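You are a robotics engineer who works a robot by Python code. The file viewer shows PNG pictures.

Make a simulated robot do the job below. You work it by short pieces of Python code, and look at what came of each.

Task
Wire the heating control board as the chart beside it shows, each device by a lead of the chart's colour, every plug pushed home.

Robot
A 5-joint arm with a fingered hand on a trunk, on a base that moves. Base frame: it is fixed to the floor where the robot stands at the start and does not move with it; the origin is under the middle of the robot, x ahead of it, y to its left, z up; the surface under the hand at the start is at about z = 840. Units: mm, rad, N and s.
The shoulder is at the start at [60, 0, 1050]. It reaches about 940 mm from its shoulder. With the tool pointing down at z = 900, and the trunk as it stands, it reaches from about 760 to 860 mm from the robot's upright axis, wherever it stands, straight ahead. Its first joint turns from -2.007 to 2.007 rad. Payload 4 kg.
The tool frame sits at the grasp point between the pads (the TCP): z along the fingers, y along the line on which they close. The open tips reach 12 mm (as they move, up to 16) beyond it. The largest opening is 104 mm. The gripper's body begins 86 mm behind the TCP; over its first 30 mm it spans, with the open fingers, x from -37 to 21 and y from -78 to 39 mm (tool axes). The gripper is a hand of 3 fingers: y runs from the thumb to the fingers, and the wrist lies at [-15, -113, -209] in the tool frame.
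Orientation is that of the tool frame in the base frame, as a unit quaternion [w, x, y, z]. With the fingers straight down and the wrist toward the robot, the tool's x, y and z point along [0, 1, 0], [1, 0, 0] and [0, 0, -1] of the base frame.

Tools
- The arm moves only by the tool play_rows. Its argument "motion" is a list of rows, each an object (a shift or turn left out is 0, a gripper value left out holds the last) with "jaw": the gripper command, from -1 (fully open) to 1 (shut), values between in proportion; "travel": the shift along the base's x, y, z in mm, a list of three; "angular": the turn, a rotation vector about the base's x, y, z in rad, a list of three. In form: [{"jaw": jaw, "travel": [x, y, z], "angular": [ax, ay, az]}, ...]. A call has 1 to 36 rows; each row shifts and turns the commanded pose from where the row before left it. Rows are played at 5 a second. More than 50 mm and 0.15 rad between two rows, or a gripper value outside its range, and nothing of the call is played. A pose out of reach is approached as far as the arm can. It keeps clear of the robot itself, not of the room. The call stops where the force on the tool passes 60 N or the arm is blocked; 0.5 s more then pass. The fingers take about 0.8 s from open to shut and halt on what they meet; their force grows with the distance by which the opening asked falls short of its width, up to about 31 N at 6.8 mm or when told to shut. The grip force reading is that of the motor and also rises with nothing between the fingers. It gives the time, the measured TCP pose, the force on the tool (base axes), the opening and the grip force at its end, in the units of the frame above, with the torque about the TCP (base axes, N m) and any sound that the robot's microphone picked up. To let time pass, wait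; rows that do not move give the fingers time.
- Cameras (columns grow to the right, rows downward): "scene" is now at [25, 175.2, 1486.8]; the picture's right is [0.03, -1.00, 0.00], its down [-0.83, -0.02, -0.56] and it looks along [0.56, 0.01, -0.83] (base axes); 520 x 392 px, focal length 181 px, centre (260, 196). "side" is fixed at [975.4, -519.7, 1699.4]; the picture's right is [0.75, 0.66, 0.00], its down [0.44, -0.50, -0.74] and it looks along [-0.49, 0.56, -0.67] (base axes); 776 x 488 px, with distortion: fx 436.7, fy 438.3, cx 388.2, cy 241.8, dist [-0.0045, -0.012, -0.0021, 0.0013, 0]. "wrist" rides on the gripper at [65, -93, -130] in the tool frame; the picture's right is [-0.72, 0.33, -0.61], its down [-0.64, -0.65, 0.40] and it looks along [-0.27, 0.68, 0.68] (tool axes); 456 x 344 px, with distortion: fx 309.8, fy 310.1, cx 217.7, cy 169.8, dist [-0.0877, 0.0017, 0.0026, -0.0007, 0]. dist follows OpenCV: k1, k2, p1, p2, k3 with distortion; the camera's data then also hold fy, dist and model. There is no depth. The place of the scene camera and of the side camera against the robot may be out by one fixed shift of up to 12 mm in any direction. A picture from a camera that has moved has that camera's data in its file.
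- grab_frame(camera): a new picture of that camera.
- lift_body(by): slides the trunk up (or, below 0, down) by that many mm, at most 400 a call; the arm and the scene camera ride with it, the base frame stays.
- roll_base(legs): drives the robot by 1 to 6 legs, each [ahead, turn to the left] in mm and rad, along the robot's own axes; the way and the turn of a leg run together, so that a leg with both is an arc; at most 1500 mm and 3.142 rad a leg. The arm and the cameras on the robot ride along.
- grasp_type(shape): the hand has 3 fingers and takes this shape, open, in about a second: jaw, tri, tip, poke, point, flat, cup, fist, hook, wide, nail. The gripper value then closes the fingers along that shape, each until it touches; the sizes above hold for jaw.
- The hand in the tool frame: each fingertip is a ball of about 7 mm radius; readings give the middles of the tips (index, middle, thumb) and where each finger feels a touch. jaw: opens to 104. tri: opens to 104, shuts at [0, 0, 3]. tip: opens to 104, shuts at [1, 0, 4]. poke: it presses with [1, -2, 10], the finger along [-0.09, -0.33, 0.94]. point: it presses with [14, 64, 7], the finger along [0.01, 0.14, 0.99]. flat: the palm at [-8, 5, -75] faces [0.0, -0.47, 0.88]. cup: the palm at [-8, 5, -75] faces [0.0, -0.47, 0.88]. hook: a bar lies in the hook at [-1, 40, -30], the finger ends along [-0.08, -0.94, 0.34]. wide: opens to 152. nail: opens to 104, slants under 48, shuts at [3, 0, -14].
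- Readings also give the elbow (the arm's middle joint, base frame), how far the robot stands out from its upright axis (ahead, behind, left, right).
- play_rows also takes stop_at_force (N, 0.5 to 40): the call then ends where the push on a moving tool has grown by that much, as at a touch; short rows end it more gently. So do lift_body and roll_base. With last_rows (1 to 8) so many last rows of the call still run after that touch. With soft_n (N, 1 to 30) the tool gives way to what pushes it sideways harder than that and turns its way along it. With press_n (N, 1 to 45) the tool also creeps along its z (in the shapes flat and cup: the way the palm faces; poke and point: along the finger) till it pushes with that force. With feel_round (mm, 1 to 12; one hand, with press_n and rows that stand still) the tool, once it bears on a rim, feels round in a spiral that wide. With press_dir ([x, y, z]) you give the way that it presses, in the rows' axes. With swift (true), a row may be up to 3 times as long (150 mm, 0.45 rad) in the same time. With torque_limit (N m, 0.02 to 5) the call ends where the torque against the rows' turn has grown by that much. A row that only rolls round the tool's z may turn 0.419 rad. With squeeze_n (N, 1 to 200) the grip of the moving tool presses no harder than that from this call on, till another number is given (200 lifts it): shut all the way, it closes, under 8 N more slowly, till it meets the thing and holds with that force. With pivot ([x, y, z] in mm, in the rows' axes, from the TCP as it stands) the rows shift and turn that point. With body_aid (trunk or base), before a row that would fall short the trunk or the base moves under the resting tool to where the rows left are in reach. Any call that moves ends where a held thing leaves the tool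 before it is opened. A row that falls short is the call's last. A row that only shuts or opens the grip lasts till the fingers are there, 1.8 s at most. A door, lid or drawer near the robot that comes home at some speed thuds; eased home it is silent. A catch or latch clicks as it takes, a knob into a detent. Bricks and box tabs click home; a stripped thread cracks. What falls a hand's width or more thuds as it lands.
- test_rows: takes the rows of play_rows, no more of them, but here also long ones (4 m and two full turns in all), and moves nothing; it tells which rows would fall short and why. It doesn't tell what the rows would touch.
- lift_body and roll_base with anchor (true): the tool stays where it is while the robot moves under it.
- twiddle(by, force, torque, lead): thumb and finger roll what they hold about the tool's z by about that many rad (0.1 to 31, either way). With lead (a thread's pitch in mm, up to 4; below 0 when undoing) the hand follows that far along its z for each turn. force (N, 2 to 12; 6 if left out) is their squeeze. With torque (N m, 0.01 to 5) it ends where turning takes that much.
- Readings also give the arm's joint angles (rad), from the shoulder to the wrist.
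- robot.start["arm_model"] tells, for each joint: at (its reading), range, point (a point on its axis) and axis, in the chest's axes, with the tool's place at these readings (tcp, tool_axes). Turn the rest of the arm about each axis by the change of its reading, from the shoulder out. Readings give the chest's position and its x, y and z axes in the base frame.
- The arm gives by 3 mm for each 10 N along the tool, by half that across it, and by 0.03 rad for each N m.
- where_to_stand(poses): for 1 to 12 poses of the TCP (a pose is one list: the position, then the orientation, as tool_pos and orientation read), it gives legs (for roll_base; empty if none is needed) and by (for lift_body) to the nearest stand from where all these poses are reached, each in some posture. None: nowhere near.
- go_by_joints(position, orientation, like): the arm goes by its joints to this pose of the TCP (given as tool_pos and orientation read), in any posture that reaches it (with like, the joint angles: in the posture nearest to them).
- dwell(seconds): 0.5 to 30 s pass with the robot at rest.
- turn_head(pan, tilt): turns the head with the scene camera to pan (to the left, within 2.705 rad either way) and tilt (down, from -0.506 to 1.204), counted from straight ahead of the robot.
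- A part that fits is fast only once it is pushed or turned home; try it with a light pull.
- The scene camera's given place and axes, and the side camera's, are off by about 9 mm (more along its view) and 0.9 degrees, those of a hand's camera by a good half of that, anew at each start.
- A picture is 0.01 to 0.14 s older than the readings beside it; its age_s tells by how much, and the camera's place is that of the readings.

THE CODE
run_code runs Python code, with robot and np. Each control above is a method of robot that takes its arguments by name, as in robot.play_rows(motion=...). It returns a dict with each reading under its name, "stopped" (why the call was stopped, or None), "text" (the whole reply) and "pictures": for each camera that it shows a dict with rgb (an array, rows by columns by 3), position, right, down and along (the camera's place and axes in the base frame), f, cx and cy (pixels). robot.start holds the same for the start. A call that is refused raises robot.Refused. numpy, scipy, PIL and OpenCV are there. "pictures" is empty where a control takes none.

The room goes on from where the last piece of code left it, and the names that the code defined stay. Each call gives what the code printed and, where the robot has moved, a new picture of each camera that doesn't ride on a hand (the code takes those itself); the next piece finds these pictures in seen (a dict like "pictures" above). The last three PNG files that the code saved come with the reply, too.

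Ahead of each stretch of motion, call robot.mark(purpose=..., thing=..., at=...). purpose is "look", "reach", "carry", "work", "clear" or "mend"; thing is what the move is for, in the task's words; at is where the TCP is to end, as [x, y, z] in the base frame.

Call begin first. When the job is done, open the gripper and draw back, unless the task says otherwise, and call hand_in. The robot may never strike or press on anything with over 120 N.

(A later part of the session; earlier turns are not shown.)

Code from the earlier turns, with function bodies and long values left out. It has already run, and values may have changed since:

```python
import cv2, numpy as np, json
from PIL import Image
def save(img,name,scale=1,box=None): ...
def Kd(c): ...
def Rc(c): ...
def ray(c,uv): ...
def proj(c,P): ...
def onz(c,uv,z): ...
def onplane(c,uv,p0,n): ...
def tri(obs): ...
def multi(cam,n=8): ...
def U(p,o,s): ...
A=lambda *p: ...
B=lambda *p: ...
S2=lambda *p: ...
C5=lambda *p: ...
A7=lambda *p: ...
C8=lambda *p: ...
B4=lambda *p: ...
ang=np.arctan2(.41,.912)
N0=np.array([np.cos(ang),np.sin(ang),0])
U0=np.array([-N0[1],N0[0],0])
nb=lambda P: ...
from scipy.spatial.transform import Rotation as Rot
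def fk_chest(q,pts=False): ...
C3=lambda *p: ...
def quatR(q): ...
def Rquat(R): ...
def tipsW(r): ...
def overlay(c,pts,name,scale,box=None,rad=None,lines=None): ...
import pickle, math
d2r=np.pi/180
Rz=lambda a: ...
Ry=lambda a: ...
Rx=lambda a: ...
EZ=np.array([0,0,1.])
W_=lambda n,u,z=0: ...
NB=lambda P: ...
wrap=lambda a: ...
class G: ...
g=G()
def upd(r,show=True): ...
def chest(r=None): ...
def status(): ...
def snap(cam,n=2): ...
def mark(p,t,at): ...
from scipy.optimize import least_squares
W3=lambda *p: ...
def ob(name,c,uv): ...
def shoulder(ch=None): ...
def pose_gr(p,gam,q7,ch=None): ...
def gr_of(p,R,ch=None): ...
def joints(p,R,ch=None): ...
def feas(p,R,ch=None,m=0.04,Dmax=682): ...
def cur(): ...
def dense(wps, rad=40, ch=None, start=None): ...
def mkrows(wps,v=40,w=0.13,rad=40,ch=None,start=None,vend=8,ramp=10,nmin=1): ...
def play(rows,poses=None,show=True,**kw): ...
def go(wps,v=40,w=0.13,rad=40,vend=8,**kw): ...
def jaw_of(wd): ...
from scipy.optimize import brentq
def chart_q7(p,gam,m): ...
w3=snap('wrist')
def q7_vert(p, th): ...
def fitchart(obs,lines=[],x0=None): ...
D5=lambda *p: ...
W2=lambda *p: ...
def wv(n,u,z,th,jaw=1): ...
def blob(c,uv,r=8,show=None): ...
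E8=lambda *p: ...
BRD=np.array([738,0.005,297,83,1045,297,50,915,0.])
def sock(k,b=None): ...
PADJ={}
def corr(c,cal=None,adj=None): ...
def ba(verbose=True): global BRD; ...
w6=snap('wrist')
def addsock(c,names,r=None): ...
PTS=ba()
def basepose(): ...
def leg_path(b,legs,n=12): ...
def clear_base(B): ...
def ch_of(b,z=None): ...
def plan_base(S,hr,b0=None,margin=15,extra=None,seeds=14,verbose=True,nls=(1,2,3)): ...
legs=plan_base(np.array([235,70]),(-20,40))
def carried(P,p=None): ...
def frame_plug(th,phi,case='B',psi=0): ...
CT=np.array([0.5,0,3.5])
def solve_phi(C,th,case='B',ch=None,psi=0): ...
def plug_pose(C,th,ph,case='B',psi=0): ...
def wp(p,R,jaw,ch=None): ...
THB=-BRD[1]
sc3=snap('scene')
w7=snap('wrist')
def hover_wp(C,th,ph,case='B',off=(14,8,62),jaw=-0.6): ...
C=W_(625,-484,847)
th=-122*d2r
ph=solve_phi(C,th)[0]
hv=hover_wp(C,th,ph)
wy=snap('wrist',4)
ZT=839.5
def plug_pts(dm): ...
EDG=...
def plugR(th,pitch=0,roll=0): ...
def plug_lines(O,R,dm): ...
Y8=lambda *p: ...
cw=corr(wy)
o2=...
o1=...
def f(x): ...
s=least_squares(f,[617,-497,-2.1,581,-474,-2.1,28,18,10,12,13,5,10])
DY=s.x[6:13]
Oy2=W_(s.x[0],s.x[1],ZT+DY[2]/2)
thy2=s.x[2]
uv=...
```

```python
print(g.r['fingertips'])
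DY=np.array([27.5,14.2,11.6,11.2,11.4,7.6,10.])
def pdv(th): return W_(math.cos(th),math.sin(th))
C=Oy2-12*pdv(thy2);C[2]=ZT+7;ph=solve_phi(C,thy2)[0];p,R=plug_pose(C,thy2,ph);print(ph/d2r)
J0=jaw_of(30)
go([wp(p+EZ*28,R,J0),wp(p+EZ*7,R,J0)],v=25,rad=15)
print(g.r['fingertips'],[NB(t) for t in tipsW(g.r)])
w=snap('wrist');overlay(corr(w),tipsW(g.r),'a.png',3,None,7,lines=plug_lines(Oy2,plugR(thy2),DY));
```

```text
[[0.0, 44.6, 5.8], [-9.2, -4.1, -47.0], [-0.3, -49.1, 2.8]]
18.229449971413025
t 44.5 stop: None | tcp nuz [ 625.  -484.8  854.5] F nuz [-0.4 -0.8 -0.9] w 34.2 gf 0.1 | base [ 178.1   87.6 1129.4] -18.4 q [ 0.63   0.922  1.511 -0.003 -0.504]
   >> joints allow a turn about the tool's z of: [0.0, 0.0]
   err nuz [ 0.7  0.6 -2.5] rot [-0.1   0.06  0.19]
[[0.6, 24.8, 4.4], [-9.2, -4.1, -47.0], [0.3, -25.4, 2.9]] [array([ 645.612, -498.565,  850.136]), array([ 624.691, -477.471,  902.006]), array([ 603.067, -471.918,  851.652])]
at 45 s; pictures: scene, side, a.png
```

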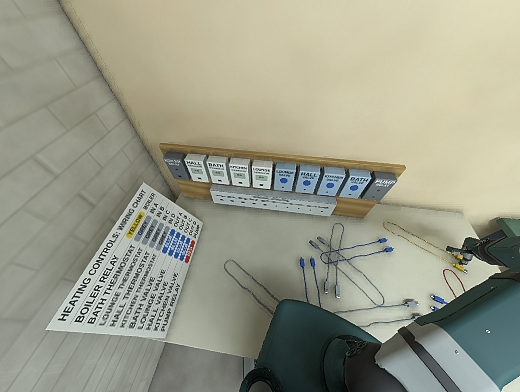

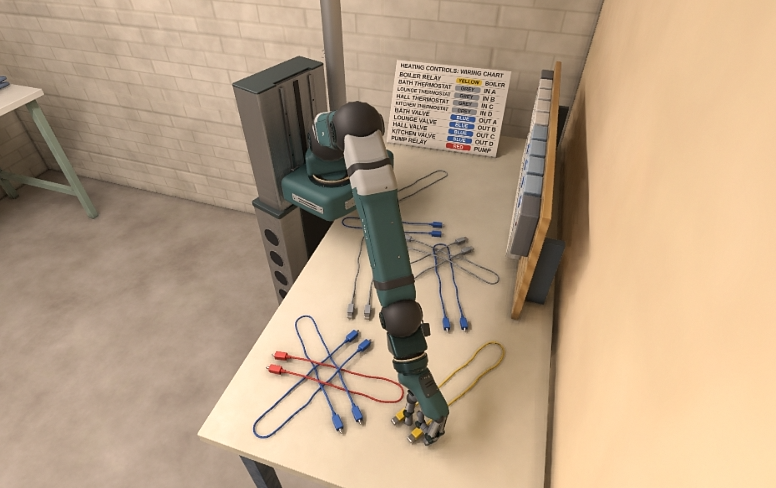

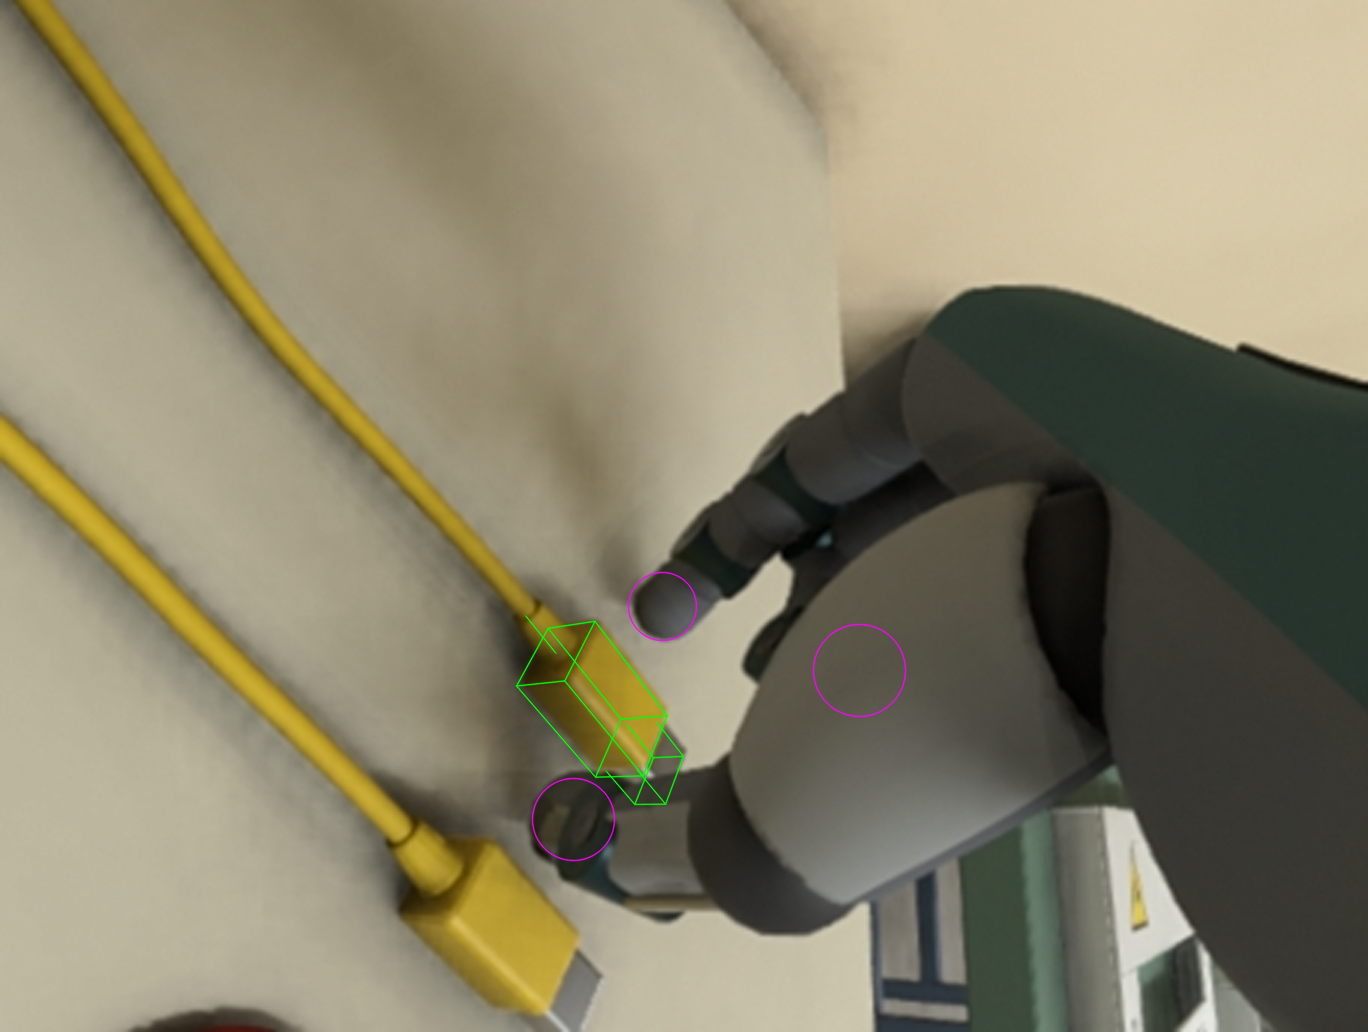

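```python
def still(n=2,jaw=None): return [{'jaw':g.jaw if jaw is None else jaw} for i in range(n)]
p0,R0=cur()
go([wp(p-EZ*4,R,jaw_of(22))],v=1.5,vend=1.5,stop_at_force=2.5)
print(g.r['text']);print([NB(t) for t in tipsW(g.r)])
```

```text
t 46.2 stop: stopped in row 6: the force on the tool changed by as much as was asked; the commanded pose now lies on the row's line, as far along as the tool got | tcp nuz [ 623.2 -485.8  853.2] F nuz [-0.4  0.4  0.5] w 20.1 gf 7.6 | base [ 178.4   87.  1129.5] -18.4 q [ 0.632  0.93   1.508 -0.01  -0.506]
   >> touch: [[1.3, 7.8, 1.7], -, [-0.7, -6.5, 2.6]] | joints allow a turn about the tool's z of: [0.0, 0.0] | stopped in row 6: the force on the tool changed by as much as was asked; the commanded pose now lies on the row's line, as far along as the tool got
   err nuz [-1.  -0.4  7.2] rot [-0.1   0.06  0.19]
time_s: 46.2
tool_pos: [767.6, -187.5, 853.2]
orientation: [0.105, 0.743, 0.65, -0.12]
contact_force: [-0.5, 0.2, 0.5]
torque: [-0.01, -0.05, -0.01]
grip_width: 20.1
gripper_force: 7.6
shape: tip
fingertips: [[1.0, 13.1, 2.3], [-9.2, -2.8, -51.8], [0.0, -12.9, 2.0]]
touch: [[1.3, 7.8, 1.7], -, [-0.7, -6.5, 2.6]]
joint angles: [0.632, 0.93, 0.0, 1.508, 0.0, -0.01, -0.506]
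elbow: [441.9, 9.8, 1303.1]
joints allow a turn about the tool's z of: [0.0, 0.0]
trunk travel left (down, up): [-643.0, 347.0]
robot x, y, heading: [127.7, 153.1, 0.1]
stands out: [651.0, 286.0, 326.0, 425.0]
chest position: [127.0, 152.5, 1129.5]
chest axes: [[0.9949, 0.101, 0.0], [-0.101, 0.9949, 0.0], [0.0, 0.0, 1.0]]
head pan, tilt: [0.45, 0.902]
stopped in row 6: the force on the tool changed by as much as was asked; the commanded pose now lies on the row's line, as far along as the tool got
[array([ 634.472, -492.475,  850.703]), array([ 624.842, -477.84 ,  905.262]), array([ 611.934, -479.482,  851.301])]
at 46 s; pictures: scene, side
```

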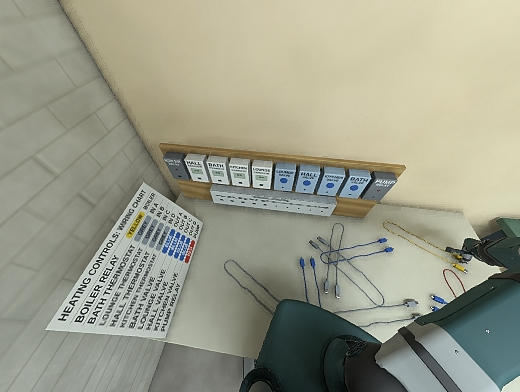

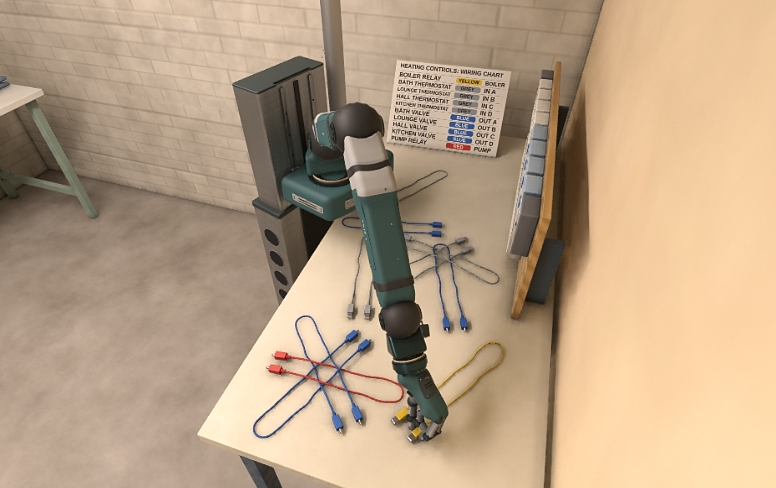

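```python
mark('mend','yellow lead',p)
play([{'jaw':0.45}]);print(g.r['fingertips'])
def dense(wps,rad=40,ch=None,start=None):
    p,R=start or cur();gam,q7,_=gr_of(p,R,ch)
    X=[np.r_[p,gam*300,q7*300,0]]+[np.r_[w[0],w[1]*300,w[2]*300,(i+1)*1e-3] for i,w in enumerate(wps)]
    out=[X[0]];rads=rad if hasattr(rad,'__len__') else [rad]*len(X)
    for i in range(1,len(X)):
        if i<len(X)-1:
            a,b=X[i-1]-X[i],X[i+1]-X[i];la,lb=np.linalg.norm(a)+1e-9,np.linalg.norm(b)+1e-9
            r=min(rads[i-1],la*.5,lb*.5);A_,B_=X[i]+a/la*r,X[i]+b/lb*r
            out+=list(np.linspace(out[-1],A_,30)[1:])
            out+=[(1-t)**2*A_+2*t*(1-t)*X[i]+t*t*B_ for t in np.linspace(0,1,14)[1:]]
        else: out+=list(np.linspace(out[-1],X[i],30)[1:])
    return np.array(out)
def mkrows(wps,v=40,w=0.13,rad=40,ch=None,start=None,vend=8,ramp=10,nmin=1):
    X=dense(wps,rad,ch,start)
    Rs=Rot.from_matrix([pose_gr(x[:3],x[3]/300,x[4]/300,ch) for x in X])
    ds=np.maximum(np.linalg.norm(np.diff(X[:,:3],axis=0),axis=1),(Rs[1:]*Rs[:-1].inv()).magnitude()*v/w)+1e-6
    s=np.r_[0,np.cumsum(ds)];sm=(s[1:]+s[:-1])/2
    vel=np.minimum(v,np.minimum(np.sqrt(14**2+2*ramp*1.5*sm),np.sqrt(vend**2+2*ramp*(s[-1]-sm))))
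    t=np.r_[0,np.cumsum(ds/vel)];n=max(nmin,int(np.ceil(t[-1])))
    Y=np.array([[np.interp(k*t[-1]/n,t,X[:,j]) for j in range(6)] for k in range(1,n+1)])
    p,R=start or cur();rows=[];poses=[]
    for y in Y:
        R2=pose_gr(y[:3],y[3]/300,y[4]/300,ch);seg=min(len(wps)-1,max(0,int(np.ceil(y[5]*1e3-1e-6))-1))
        rows.append({'jaw':float(wps[seg][3]),'travel':[float(x) for x in y[:3]-p],'angular':[float(x) for x in Rot.from_matrix(R2@R.T).as_rotvec()]})
        p,R=y[:3],R2;poses.append((p,R))
    return rows,poses
g.cmd=None
def est():
    p,R=cur()
    if g.cmd is None: return p,R
    return (p+g.cmd[0])/2,Rot.from_rotvec(Rot.from_matrix(g.cmd[1]@R.T).as_rotvec()/2).as_matrix()@R
def go(wps,v=40,w=0.13,rad=40,vend=8,tail=0,**kw):
    rows,poses=mkrows(wps,v,w,rad,vend=vend,start=est())
    bad=[i for i,(p,R) in enumerate(poses) if not feas(p,R,m=0.01,Dmax=690)]
    if bad: raise Exception('infeasible rows %s of %d %s'%(bad,len(rows),joints(*poses[bad[0]])))
    r=play(rows+still(tail,rows[-1]['jaw']),poses,**kw);g.cmd=None if r['stopped'] else poses[-1]
    return r
go([wp(p-EZ*4,R,0.45)],v=1.5,vend=1.5,stop_at_force=2.5)
print(g.r['fingertips'],g.r.get('touch'));print([NB(t) for t in tipsW(g.r)])
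w=snap('wrist');overlay(corr(w),tipsW(g.r),'a.png',3,None,6,lines=plug_lines(Oy2,plugR(thy2),DY));
```

```text
t 47.7 stop: None | tcp nuz [ 623.3 -485.8  853.6] F nuz [ 0.7 -0.6  0.6] w 27.6 gf 0.1 | base [ 178.4   87.  1129.5] -18.4 q [ 0.632  0.93   1.508 -0.009 -0.506]
   >> mean force: [0.04, 0.0, 0.27] | touch: [-, -, [2.4, -25.9, 12.2]] | joints allow a turn about the tool's z of: [0.0, 0.0]
[[-0.3, 21.2, 4.0], [-8.1, -4.0, -48.2], [0.1, -22.2, 2.8]]
t 48.7 stop: stopped in row 3: the force on the tool changed by as much as was asked; the commanded pose now lies on the row's line, as far along as the tool got | tcp nuz [ 623.2 -486.2  853.3] F nuz [-0.3  0.3 -0.3] w 31.6 gf 0.0 | base [ 178.4   87.  1129.5] -18.4 q [ 0.632  0.93   1.51  -0.012 -0.497]
   >> joints allow a turn about the tool's z of: [0.0, 0.0] | stopped in row 3: the force on the tool changed by as much as was asked; the commanded pose now lies on the row's line, as far along as the tool got
   err nuz [-1.1 -0.8  7.3] rot [-0.17 -0.24 -0.09]
[[-0.3, 21.2, 4.0], [-8.1, -4.0, -48.2], [0.9, -24.1, 2.3]] None
[array([ 640.303, -498.746,  849.701]), array([ 623.496, -477.635,  901.591]), array([ 602.825, -473.236,  850.713])]
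at 49 s; pictures: scene, side, a.png
```

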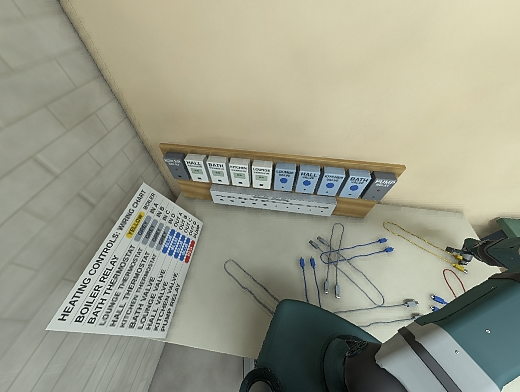

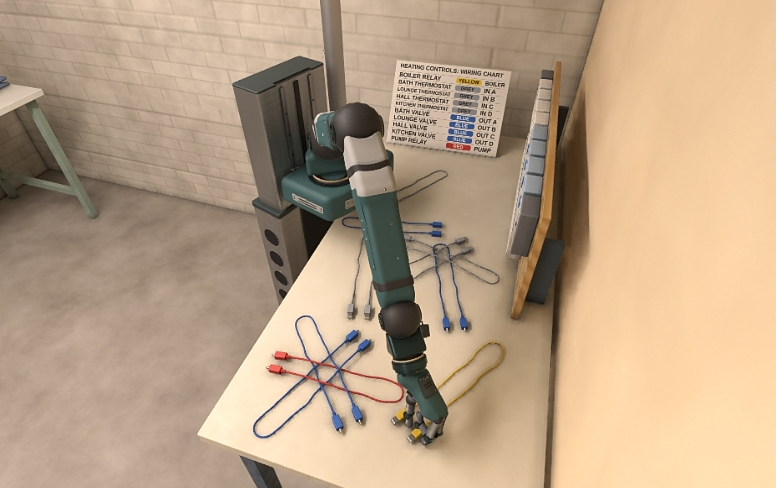

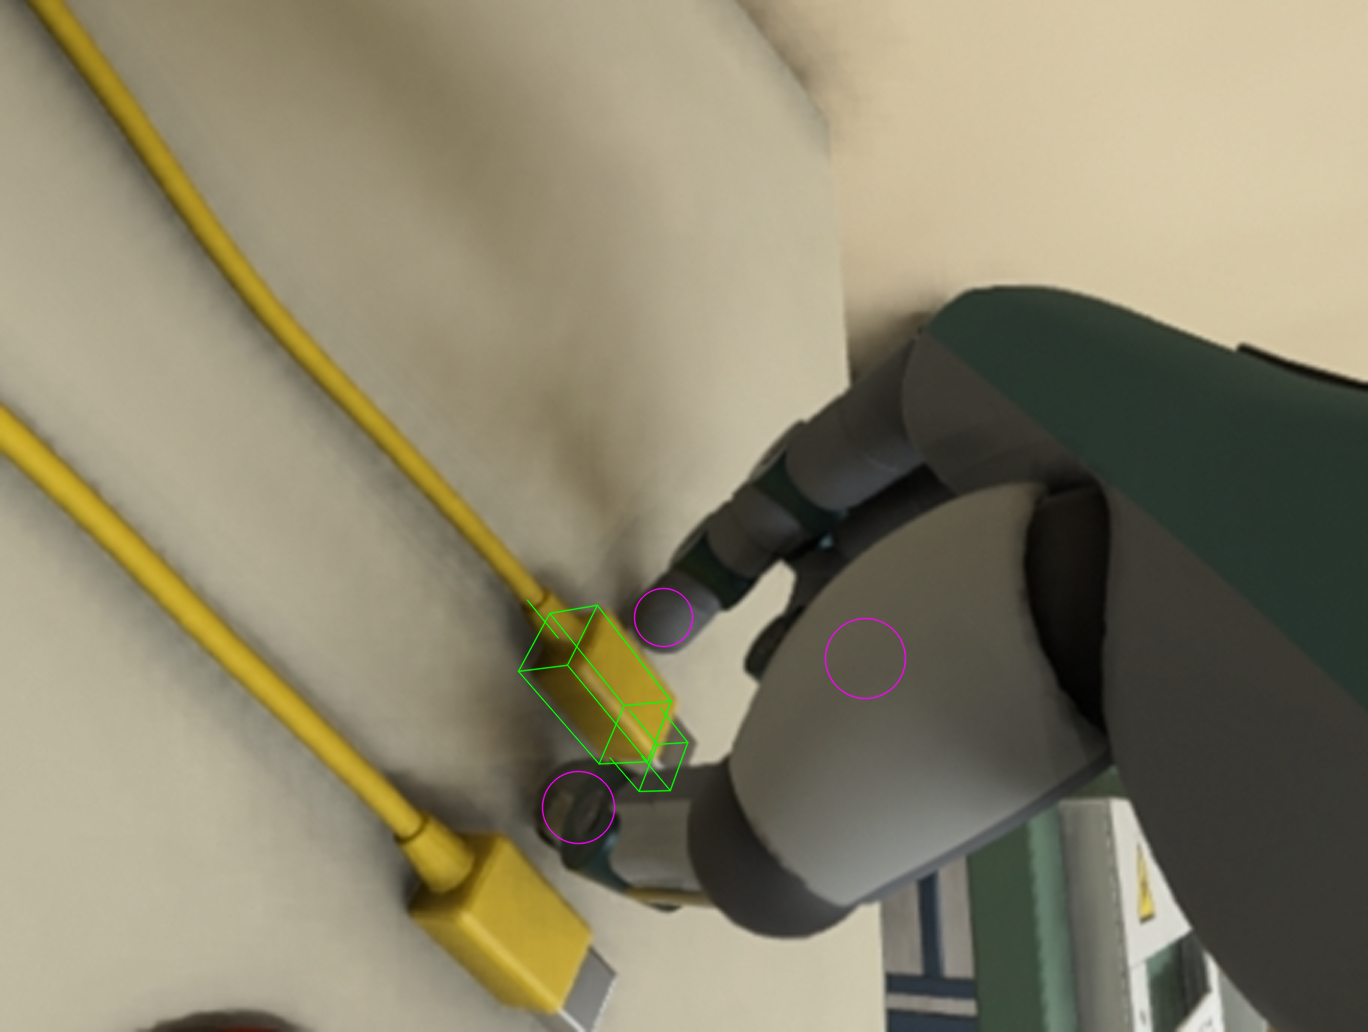

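```python
ZT=841.0
def solve_th(C,ph,th0,case='B',ch=None):
    f=lambda th:gr_of(*plug_pose(C,th,ph,case),ch)[2]
    return brentq(f,th0-.6,th0+.6)
mark('reach','yellow lead',cur()[0])
play([{'jaw':1}],squeeze_n=3);print(g.r['fingertips'],g.r.get('touch'))
CT=np.array([0.5,0,2.3])
p,R=est();C=p+R@CT;print(NB(C))
phD=solve_phi(sock('dBoiler')-N0*12+EZ*3,THB)[0]
wps=[];t_=thy2
for ph_ in np.linspace(18.2*d2r,phD,4)[1:]:
    t_=solve_th(C,ph_,t_);wps.append(wp(*plug_pose(C,t_,ph_),1))
print(phD/d2r,t_/d2r)
go(wps,w=0.07)
print(g.r['fingertips'],g.r.get('touch'))
w=snap('wrist',3);O=C+12*pdv(t_);O[2]=ZT+5.8
overlay(corr(w),tipsW(g.r),'a.png',8,(140,160,280,290),6,lines=plug_lines(O,plugR(t_),DY));save(w['rgb'],'b.png',8,(140,160,280,290))
s_=snap('side',3);overlay(corr(s_),None,'c.png',12,(380,390,470,460),6,lines=plug_lines(O,plugR(t_),DY));
```

```text
t 50.2 stop: None | tcp nuz [ 623.3 -486.1  853.6] F nuz [ 0.6 -0.5  0.5] w 12.0 gf 3.5 | base [ 178.4   87.  1129.5] -18.4 q [ 0.632  0.93   1.51  -0.014 -0.497]
   >> mean force: [-0.18, 0.18, 0.77] | touch: [[1.3, 5.7, 3.9], -, [0.3, -11.5, 4.9]] | joints allow a turn about the tool's z of: [0.0, 0.0]
[[0.9, 12.5, 3.9], [-8.1, -3.0, -50.9], [0.3, -15.7, 3.4]] [[1.3, 5.7, 3.9], None, [0.3, -11.5, 4.9]]
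[ 623.164 -486.324  851.259]
35.15777366664238 -106.13634967548663
t 52.1 stop: None | tcp nuz [ 623.6 -484.2  852.9] F nuz [0.7 0.3 0.1] w 11.9 gf 2.9 | base [ 178.4   87.  1129.5] -18.4 q [ 0.613  0.916  1.637 -0.272 -0.862]
   >> touch: [[1.4, 6.9, 3.8], -, [0.0, -8.9, 3.3]] | joints allow a turn about the tool's z of: [0.0, 0.0]
   err nuz [ 0.2  1.3 -0.5] rot [ 0.09 -0.24 -0.09]
[[0.9, 12.5, 3.9], [-8.5, -3.6, -52.1], [0.3, -15.7, 3.4]] [[1.4, 6.9, 3.8], None, [0.0, -8.9, 3.3]]
at 52 s; pictures: scene, side, a.png, b.png, c.png
```

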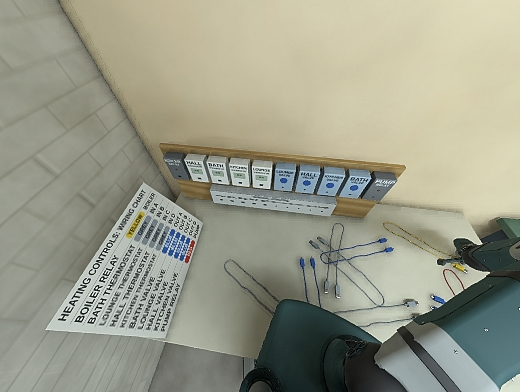

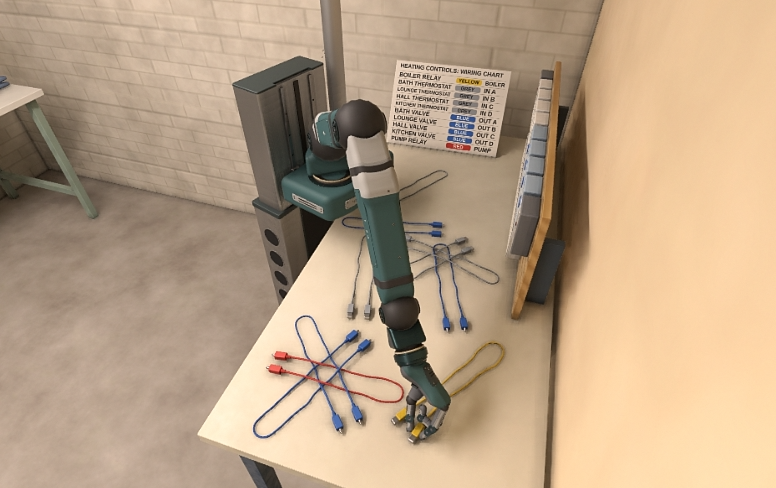

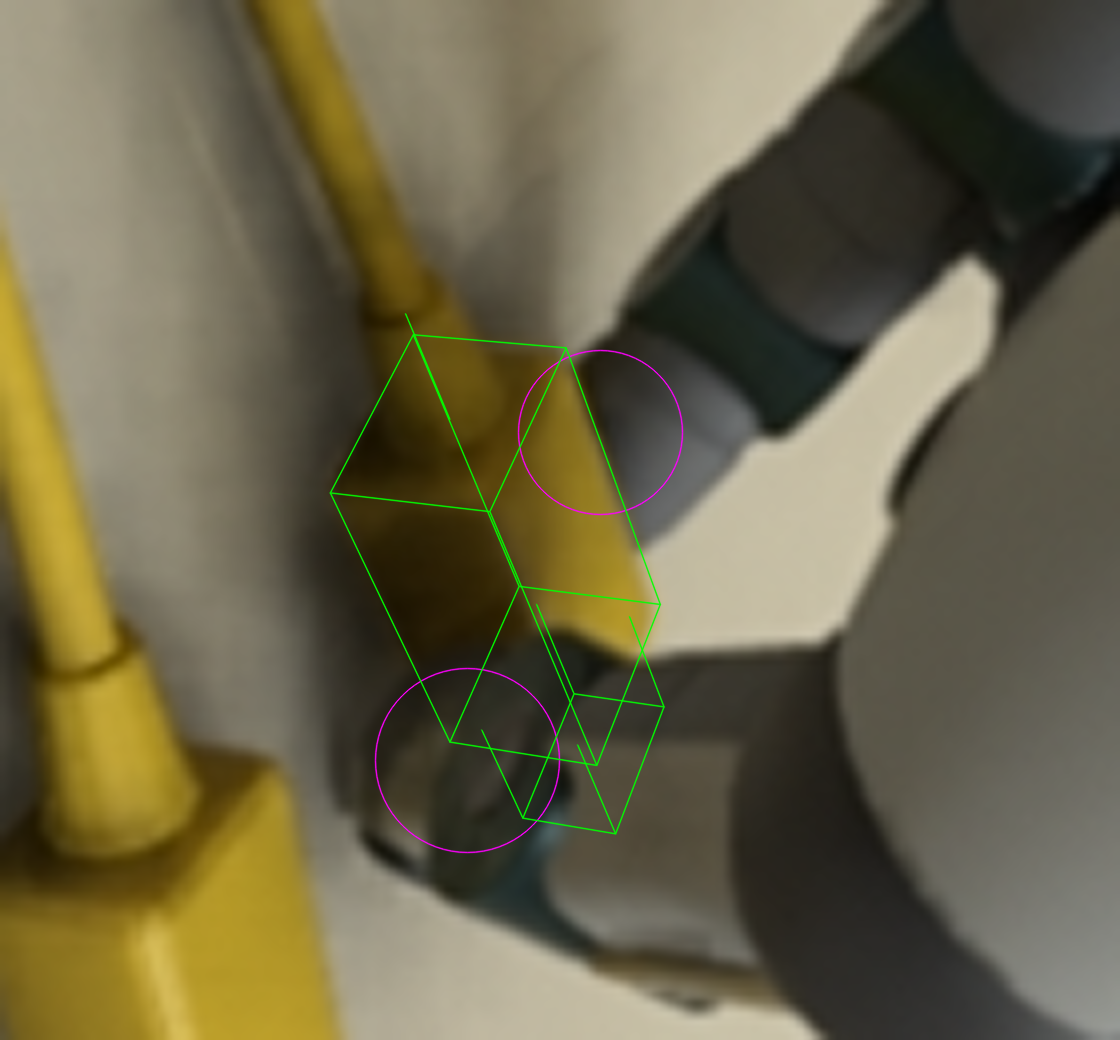

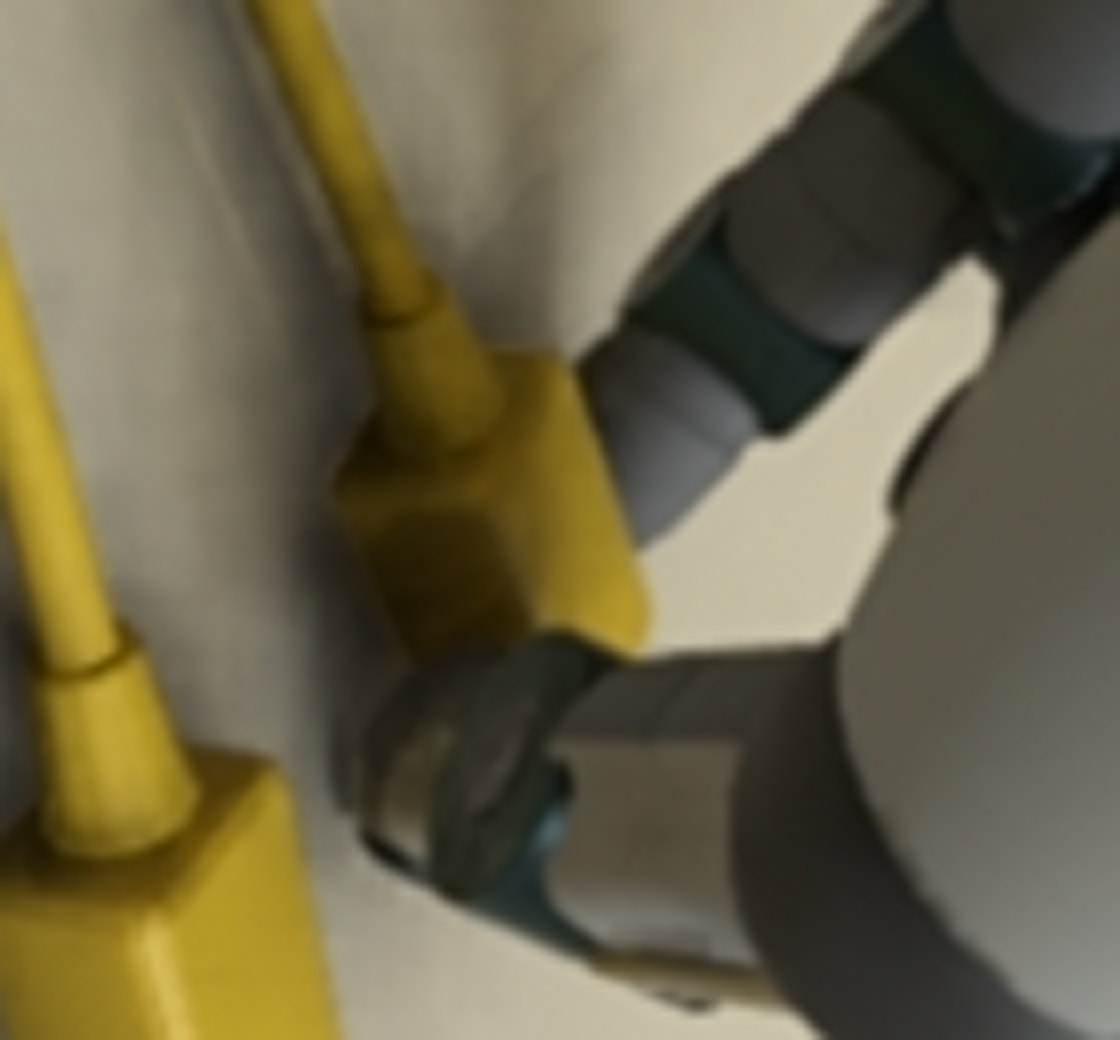

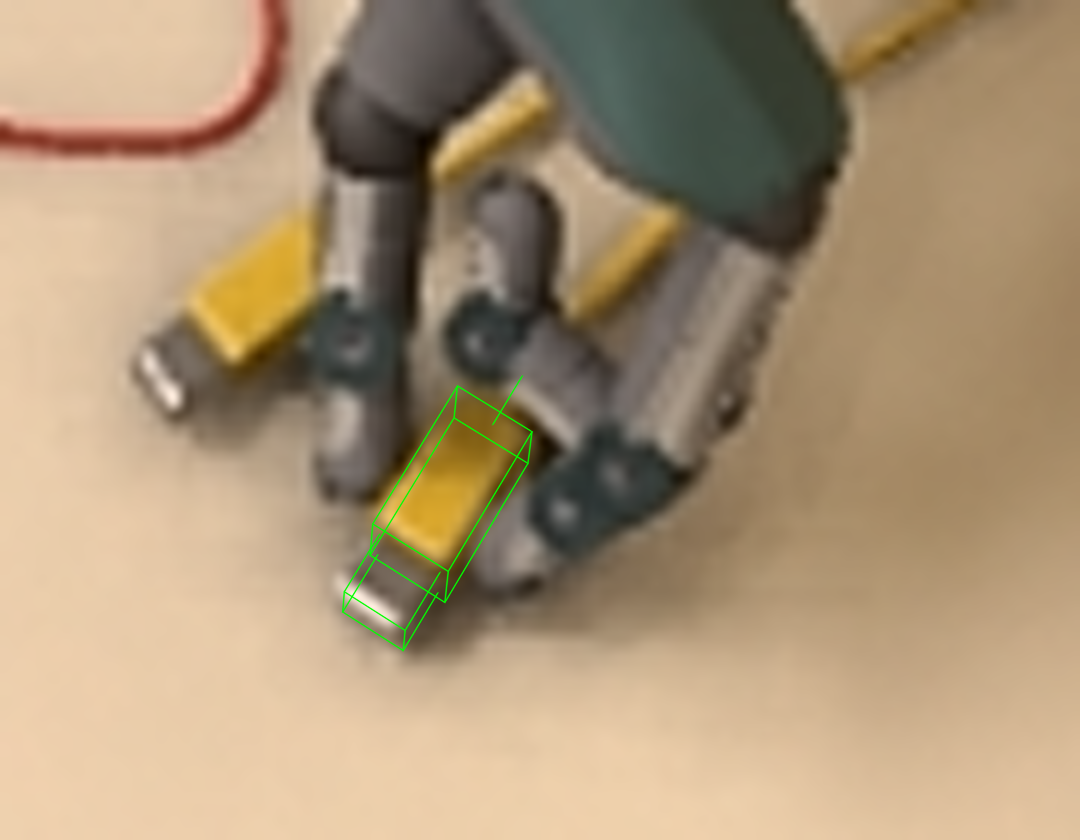

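```python
mark('carry','yellow lead',sock('dBoiler')-N0*35)
play(still(3,1),squeeze_n=200);print(g.r['fingertips'],g.r.get('touch'))
p,R=est();GR0=(R.T@(O-p),R.T@plugR(t_))   # plug in tool frame
gm,q7,_=gr_of(p,R)
go([(p+EZ*40,gm,q7,1),(p+W_(0,40,120),gm,q7,1)],v=25)
print(g.r['fingertips'],g.r.get('touch'))
def inhand_view(GR,dm,name='a.png',n=3):
    w=snap('wrist',n);p,R=cur();c=corr(w)
    a=overlay(c,None,None,8,(155,170,255,280),lines=plug_lines(p+R@GR[0],R@GR[1],dm));b=overlay(c,None,None,8,(155,170,255,280))
    b=(255*(b/255.)**0.7).astype(np.uint8)
    Image.fromarray(np.hstack([a,b])).save(name);return w
w=inhand_view(GR0,DY);save(w['rgb'],'b.png',2)
```

```text
t 53.0 stop: None | tcp nuz [ 623.8 -484.3  852.9] F nuz [ 1.2  0.1 -0.3] w 12.0 gf 13.6 | base [ 178.4   87.  1129.5] -18.4 q [ 0.613  0.916  1.637 -0.274 -0.86 ]
   >> mean force: [0.37, 0.11, 0.51] | touch: [[1.3, 6.7, 2.9], -, [-0.1, -8.6, 3.2]] | joints allow a turn about the tool's z of: [0.0, 0.0]
[[0.7, 10.9, 4.1], [-8.3, -3.0, -58.0], [0.5, -12.4, 3.1]] [[1.3, 6.7, 2.9], None, [-0.1, -8.6, 3.2]]
t 54.7 stop: None | tcp nuz [ 623.9 -444.3  971.4] F nuz [ 0.5 -0.6 -0.1] w 12.0 gf 13.9 | base [ 178.5   87.  1129.5] -18.4 q [ 0.574  0.597  1.805 -0.117 -0.86 ]
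   >> touch: [[0.6, 6.3, 2.2], -, [-0.1, -7.4, 2.8]] | joints allow a turn about the tool's z of: [0.0, 0.0]
   err nuz [ 0.3  0.6 -1.8] rot [0.14 0.09 0.06]
[[0.7, 10.9, 4.1], [-7.9, -2.0, -58.1], [0.5, -12.4, 3.1]] [[0.6, 6.3, 2.2], None, [-0.1, -7.4, 2.8]]
at 55 s; pictures: scene, side, a.png, b.png
```

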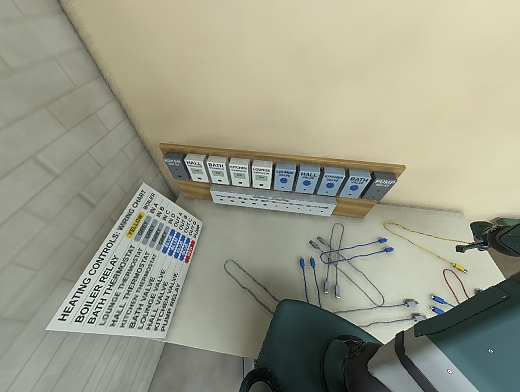

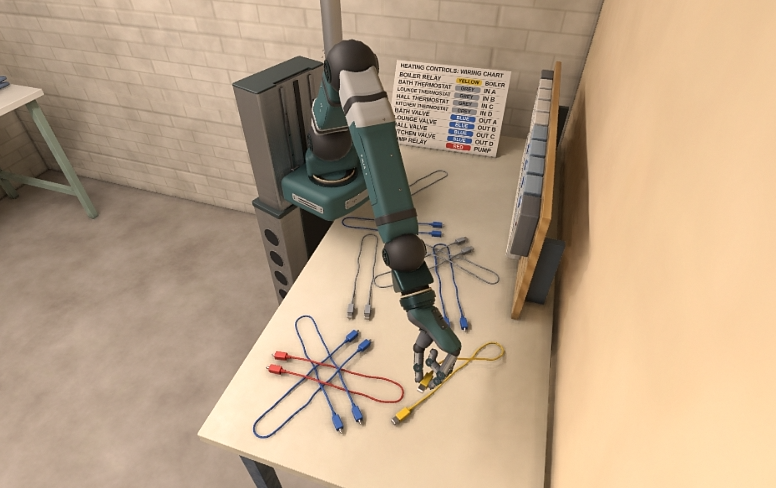

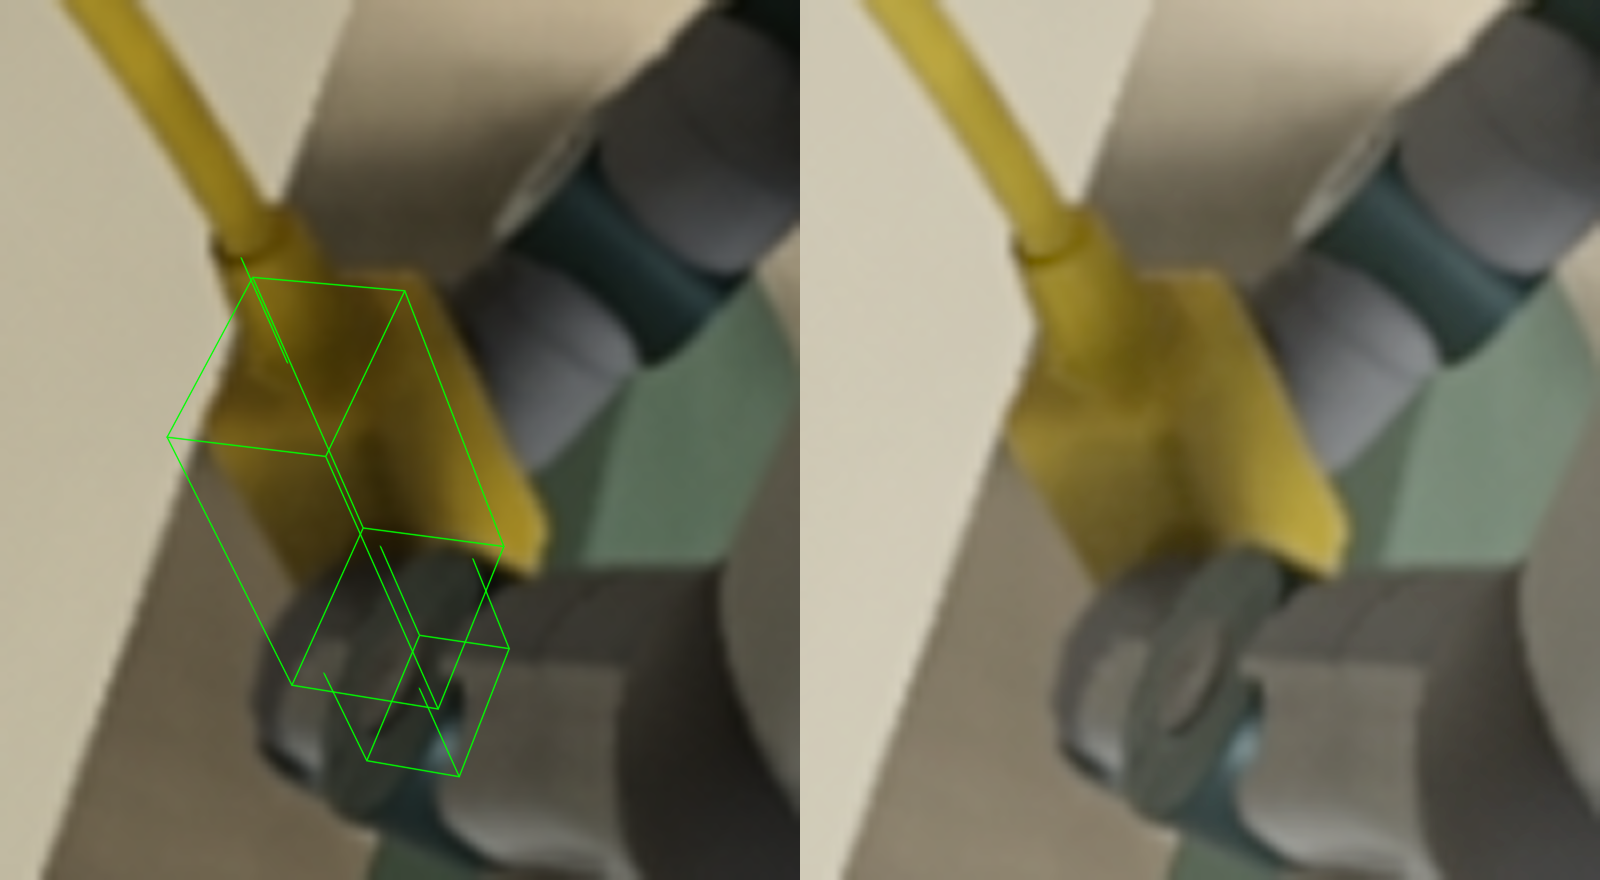

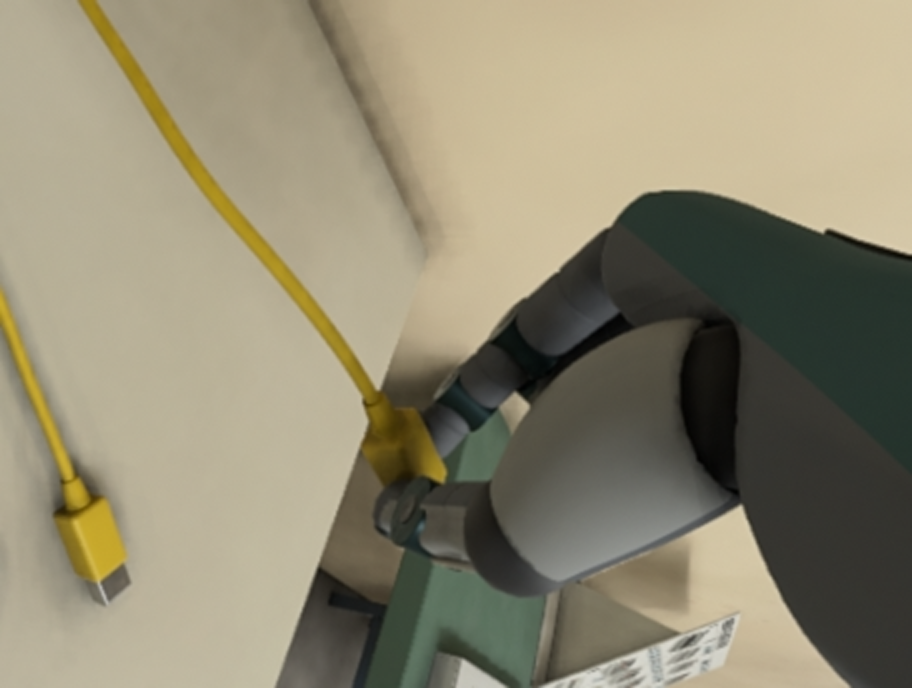

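```python
from scipy.spatial import ConvexHull
from scipy.ndimage import map_coordinates
def sph(n=60):
    i=np.arange(n)+.5;z=1-2*i/n;a=i*2.399963;return np.c_[np.sqrt(1-z*z)*np.cos(a),np.sqrt(1-z*z)*np.sin(a),z]
SP=np.r_[sph(),np.eye(3),-np.eye(3)]
CORN=np.array([[i,j,k] for i in(-1,1) for j in(-1,1) for k in(-1,1)],float)
def rbox(c,hs,r): return (c+CORN[:,None,:]*(np.array(hs)-r)+SP[None]*r).reshape(-1,3)
def ring(x,r,n=24): a=np.arange(n)*2*np.pi/n;return np.c_[np.full(n,x),r*np.cos(a),r*np.sin(a)]
def parts(dm,round_=False):
    L,Wd,H,l,w,h,bl,r1,r2,rr=dm
    nose=np.r_[ring(0,w/2),ring(l-1,w/2),ring(l,w/2-.8)] if round_ else rbox(np.array([l/2,0,0]),(l/2,w/2,h/2),.6)
    return [rbox(np.array([-L/2,0,0]),(L/2,Wd/2,H/2),rr),np.r_[ring(-L,r1),ring(-L-bl,r2)],nose]
def contour(c,O,R,dm,round_,step=1.5,skip=()):
    PS=parts(dm,round_);UV=[proj(c,O+P@R.T) for P in PS];HU=[ConvexHull(uv).vertices for uv in UV];out=[]
    polys=[UV[i][HU[i]].astype(np.float32) for i in range(3)]
    cab=proj(c,O+np.r_[ring(-dm[0]-dm[6],2.6),ring(-dm[0]-dm[6]-12,4)]@R.T);polys.append(cab[ConvexHull(cab).vertices].astype(np.float32))
    for i in range(3):
        if i in skip: continue
        h=HU[i];s=0
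        for a,b in zip(h,np.roll(h,-1)):
            d=UV[i][b]-UV[i][a];ln=np.linalg.norm(d);nr=np.array([d[1],-d[0]])/ln
            while s<ln:
                t=s/ln;uv=UV[i][a]+d*t;s+=step
                if all(cv2.pointPolygonTest(polys[j],(float(uv[0]),float(uv[1])),True)<-1.0 for j in range(4) if j!=i): out.append((i,a,b,t,uv,nr))
            s-=ln
    return out,polys[:3]
def edges(c,cont,mask,rng,colw=(1,2.5,2.5)):
    if 'lab' not in c: c['lab']=cv2.cvtColor((c['rgb']/255.).astype(np.float32),cv2.COLOR_RGB2Lab)
    lab=c['lab'];ts=np.arange(-rng-1,rng+1.01,.25);res=[]
    for (i,a,b,t,uv,nr) in cont:
        if not(2<uv[0]<lab.shape[1]-3 and 2<uv[1]<lab.shape[0]-3): continue
        if mask is not None and mask[int(round(uv[1])),int(round(uv[0]))]: continue
        tg=np.array([-nr[1],nr[0]]);pr=0
        for o in(-.8,0,.8):
            q=uv+o*tg+ts[:,None]*nr;pr=pr+np.stack([map_coordinates(lab[...,k],[q[:,1],q[:,0]],order=1,mode='nearest') for k in range(3)],1)/3
        gr=np.linalg.norm((pr[8:]-pr[:-8])*np.array(colw),axis=1);tt=ts[4:-4];sc_=gr*np.exp(-.5*(tt/(rng*.9))**2);k=sc_.argmax()
        if k==0 or k==len(tt)-1: continue
        lo,hi=max(0,k-4),min(len(tt),k+5);wg=np.clip(gr[lo:hi]-.7*gr[k],0,None);tk=(wg*tt[lo:hi]).sum()/(wg.sum()+1e-9)
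        res.append((i,a,b,t,uv+nr*tk,nr,min(1,gr[k]/12)))
    return res
def eres(c,O,R,dm,round_,E):
    PS=parts(dm,round_);P=np.array([PS[i][a]*(1-t)+PS[i][b]*t for i,a,b,t,*_ in E])
    return ((proj(c,O+P@R.T)-np.array([e[4] for e in E]))*np.array([e[5] for e in E])).sum(1)*np.array([e[6] for e in E])
def fitplug(c,O0,R0,dm,round_=False,mask=None,sig=(3,3,3,8,8,8),rngs=(5,4,3,2,2),skip=(),colw=(1,2.5,2.5),x0=None):
    x=np.zeros(6) if x0 is None else np.array(x0,float);T=lambda x:(O0+R0@x[:3],R0@Rot.from_rotvec(x[3:]*d2r).as_matrix())
    for rg in rngs:
        cont,_=contour(c,*T(x),dm,round_,skip=skip);E=edges(c,cont,mask,rg,colw)
        def f(x):
            r=eres(c,*T(x),dm,round_,E)/0.5;return np.r_[np.sign(r)*np.sqrt(np.log1p(r*r))*0.6,x/np.array(sig)]
        s=least_squares(f,x);x=s.x
    sg=np.sqrt(np.diag(np.linalg.inv(s.jac.T@s.jac)));r=eres(c,*T(x),dm,round_,E)
    return T(x)+(dict(x=x,sig=sg,E=E,rms=np.sqrt(np.mean(r**2)),n=len(E)),)
def drawfit(c,O,R,dm,round_,E=None,box=None,scale=8,gamma=.75,half=50):
    if box is None:
        uv=proj(c,O-R[:,0]*12)[0].astype(int);x0=int(np.clip(uv[0]-half,0,c['rgb'].shape[1]-2*half));y0=int(np.clip(uv[1]-half,0,c['rgb'].shape[0]-2*half));box=(x0,y0,x0+2*half,y0+2*half)
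    im=cv2.resize(c['rgb'][box[1]:box[3],box[0]:box[2]],None,fx=scale,fy=scale,interpolation=cv2.INTER_CUBIC);im=(255*(im/255.)**gamma).astype(np.uint8);raw=im.copy()
    f=lambda uv:(np.array(uv)-box[:2]+.5)*scale-.5
    for pl in contour(c,O,R,dm,round_)[1]: cv2.polylines(im,[np.round(f(pl)*16).astype(np.int32)],True,(0,255,0),1,cv2.LINE_AA,4)
    for e in (E or []): cv2.circle(im,tuple(int(round(v)) for v in f(e[4])),2,(255,0,int(255*(1-e[6]))),-1)
    return np.hstack([im,raw])
DM=np.array([27.5,14.4,11.8,11.2,11.4,7.6,10,3.9,3.0,1.3]);cw=corr(wy)
xs=np.array([617.6,-496.1,-2.13,581.7,-473.7,-2.148,0.]);dm=DM.copy()
for it in range(4):
    TT=lambda x,dm,k:(W_(x[3*k],x[3*k+1],ZT+dm[2]/2+x[6]),plugR(x[3*k+2]))
    Es=[edges(cw,contour(cw,*TT(xs,dm,k),dm,False)[0],None,2.5,(0.5,3,3)) for k in(0,1)]
    def f(z):
        r=np.r_[eres(cw,*TT(z[:7],z[7:],0),z[7:],False,Es[0]),eres(cw,*TT(z[:7],z[7:],1),z[7:],False,Es[1])]/.4
        return np.r_[np.sign(r)*np.sqrt(np.log1p(r*r)),z[6]/.5,(z[7:]-DM)/1.0]
    s=least_squares(f,np.r_[xs,dm]);xs,dm=s.x[:7],s.x[7:]
print(xs,dm);DM=dm.copy()
Image.fromarray(drawfit(cw,*TT(xs,dm,0),dm,False,Es[0])).save('a.png');Image.fromarray(drawfit(cw,*TT(xs,dm,1),dm,False,Es[1])).save('b.png')
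THUMB=np.zeros((344,456),np.uint8)
cv2.fillPoly(THUMB,[np.array([[183,262],[187,243],[200,236],[213,235],[226,238],[244,237],[250,200],[300,150],[455,150],[455,343],[200,300]])],1)
p,R=cur();c=corr(w);O_,R_,inf=fitplug(c,p+R@GR0[0],R@GR0[1],DM,False,THUMB,skip=(2,),colw=(0.5,3,3));print(inf['x'],inf['sig'],inf['rms'],inf['n'])
Image.fromarray(drawfit(c,O_,R_,DM,False,inf['E'])).save('c.png')
```

```text
[ 617.217 -494.232   -2.124  581.869 -472.244   -2.119    0.035] [27.489 14.963 12.803 10.933 11.512  7.974  9.974  4.194  2.759  2.501]
[-3.06   0.302  4.356  0.989 -2.959  1.735] [1.144 1.122 0.92  2.827 2.196 2.464] 0.21907306034449542 60
at 55 s; pictures: a.png, b.png, c.png
```

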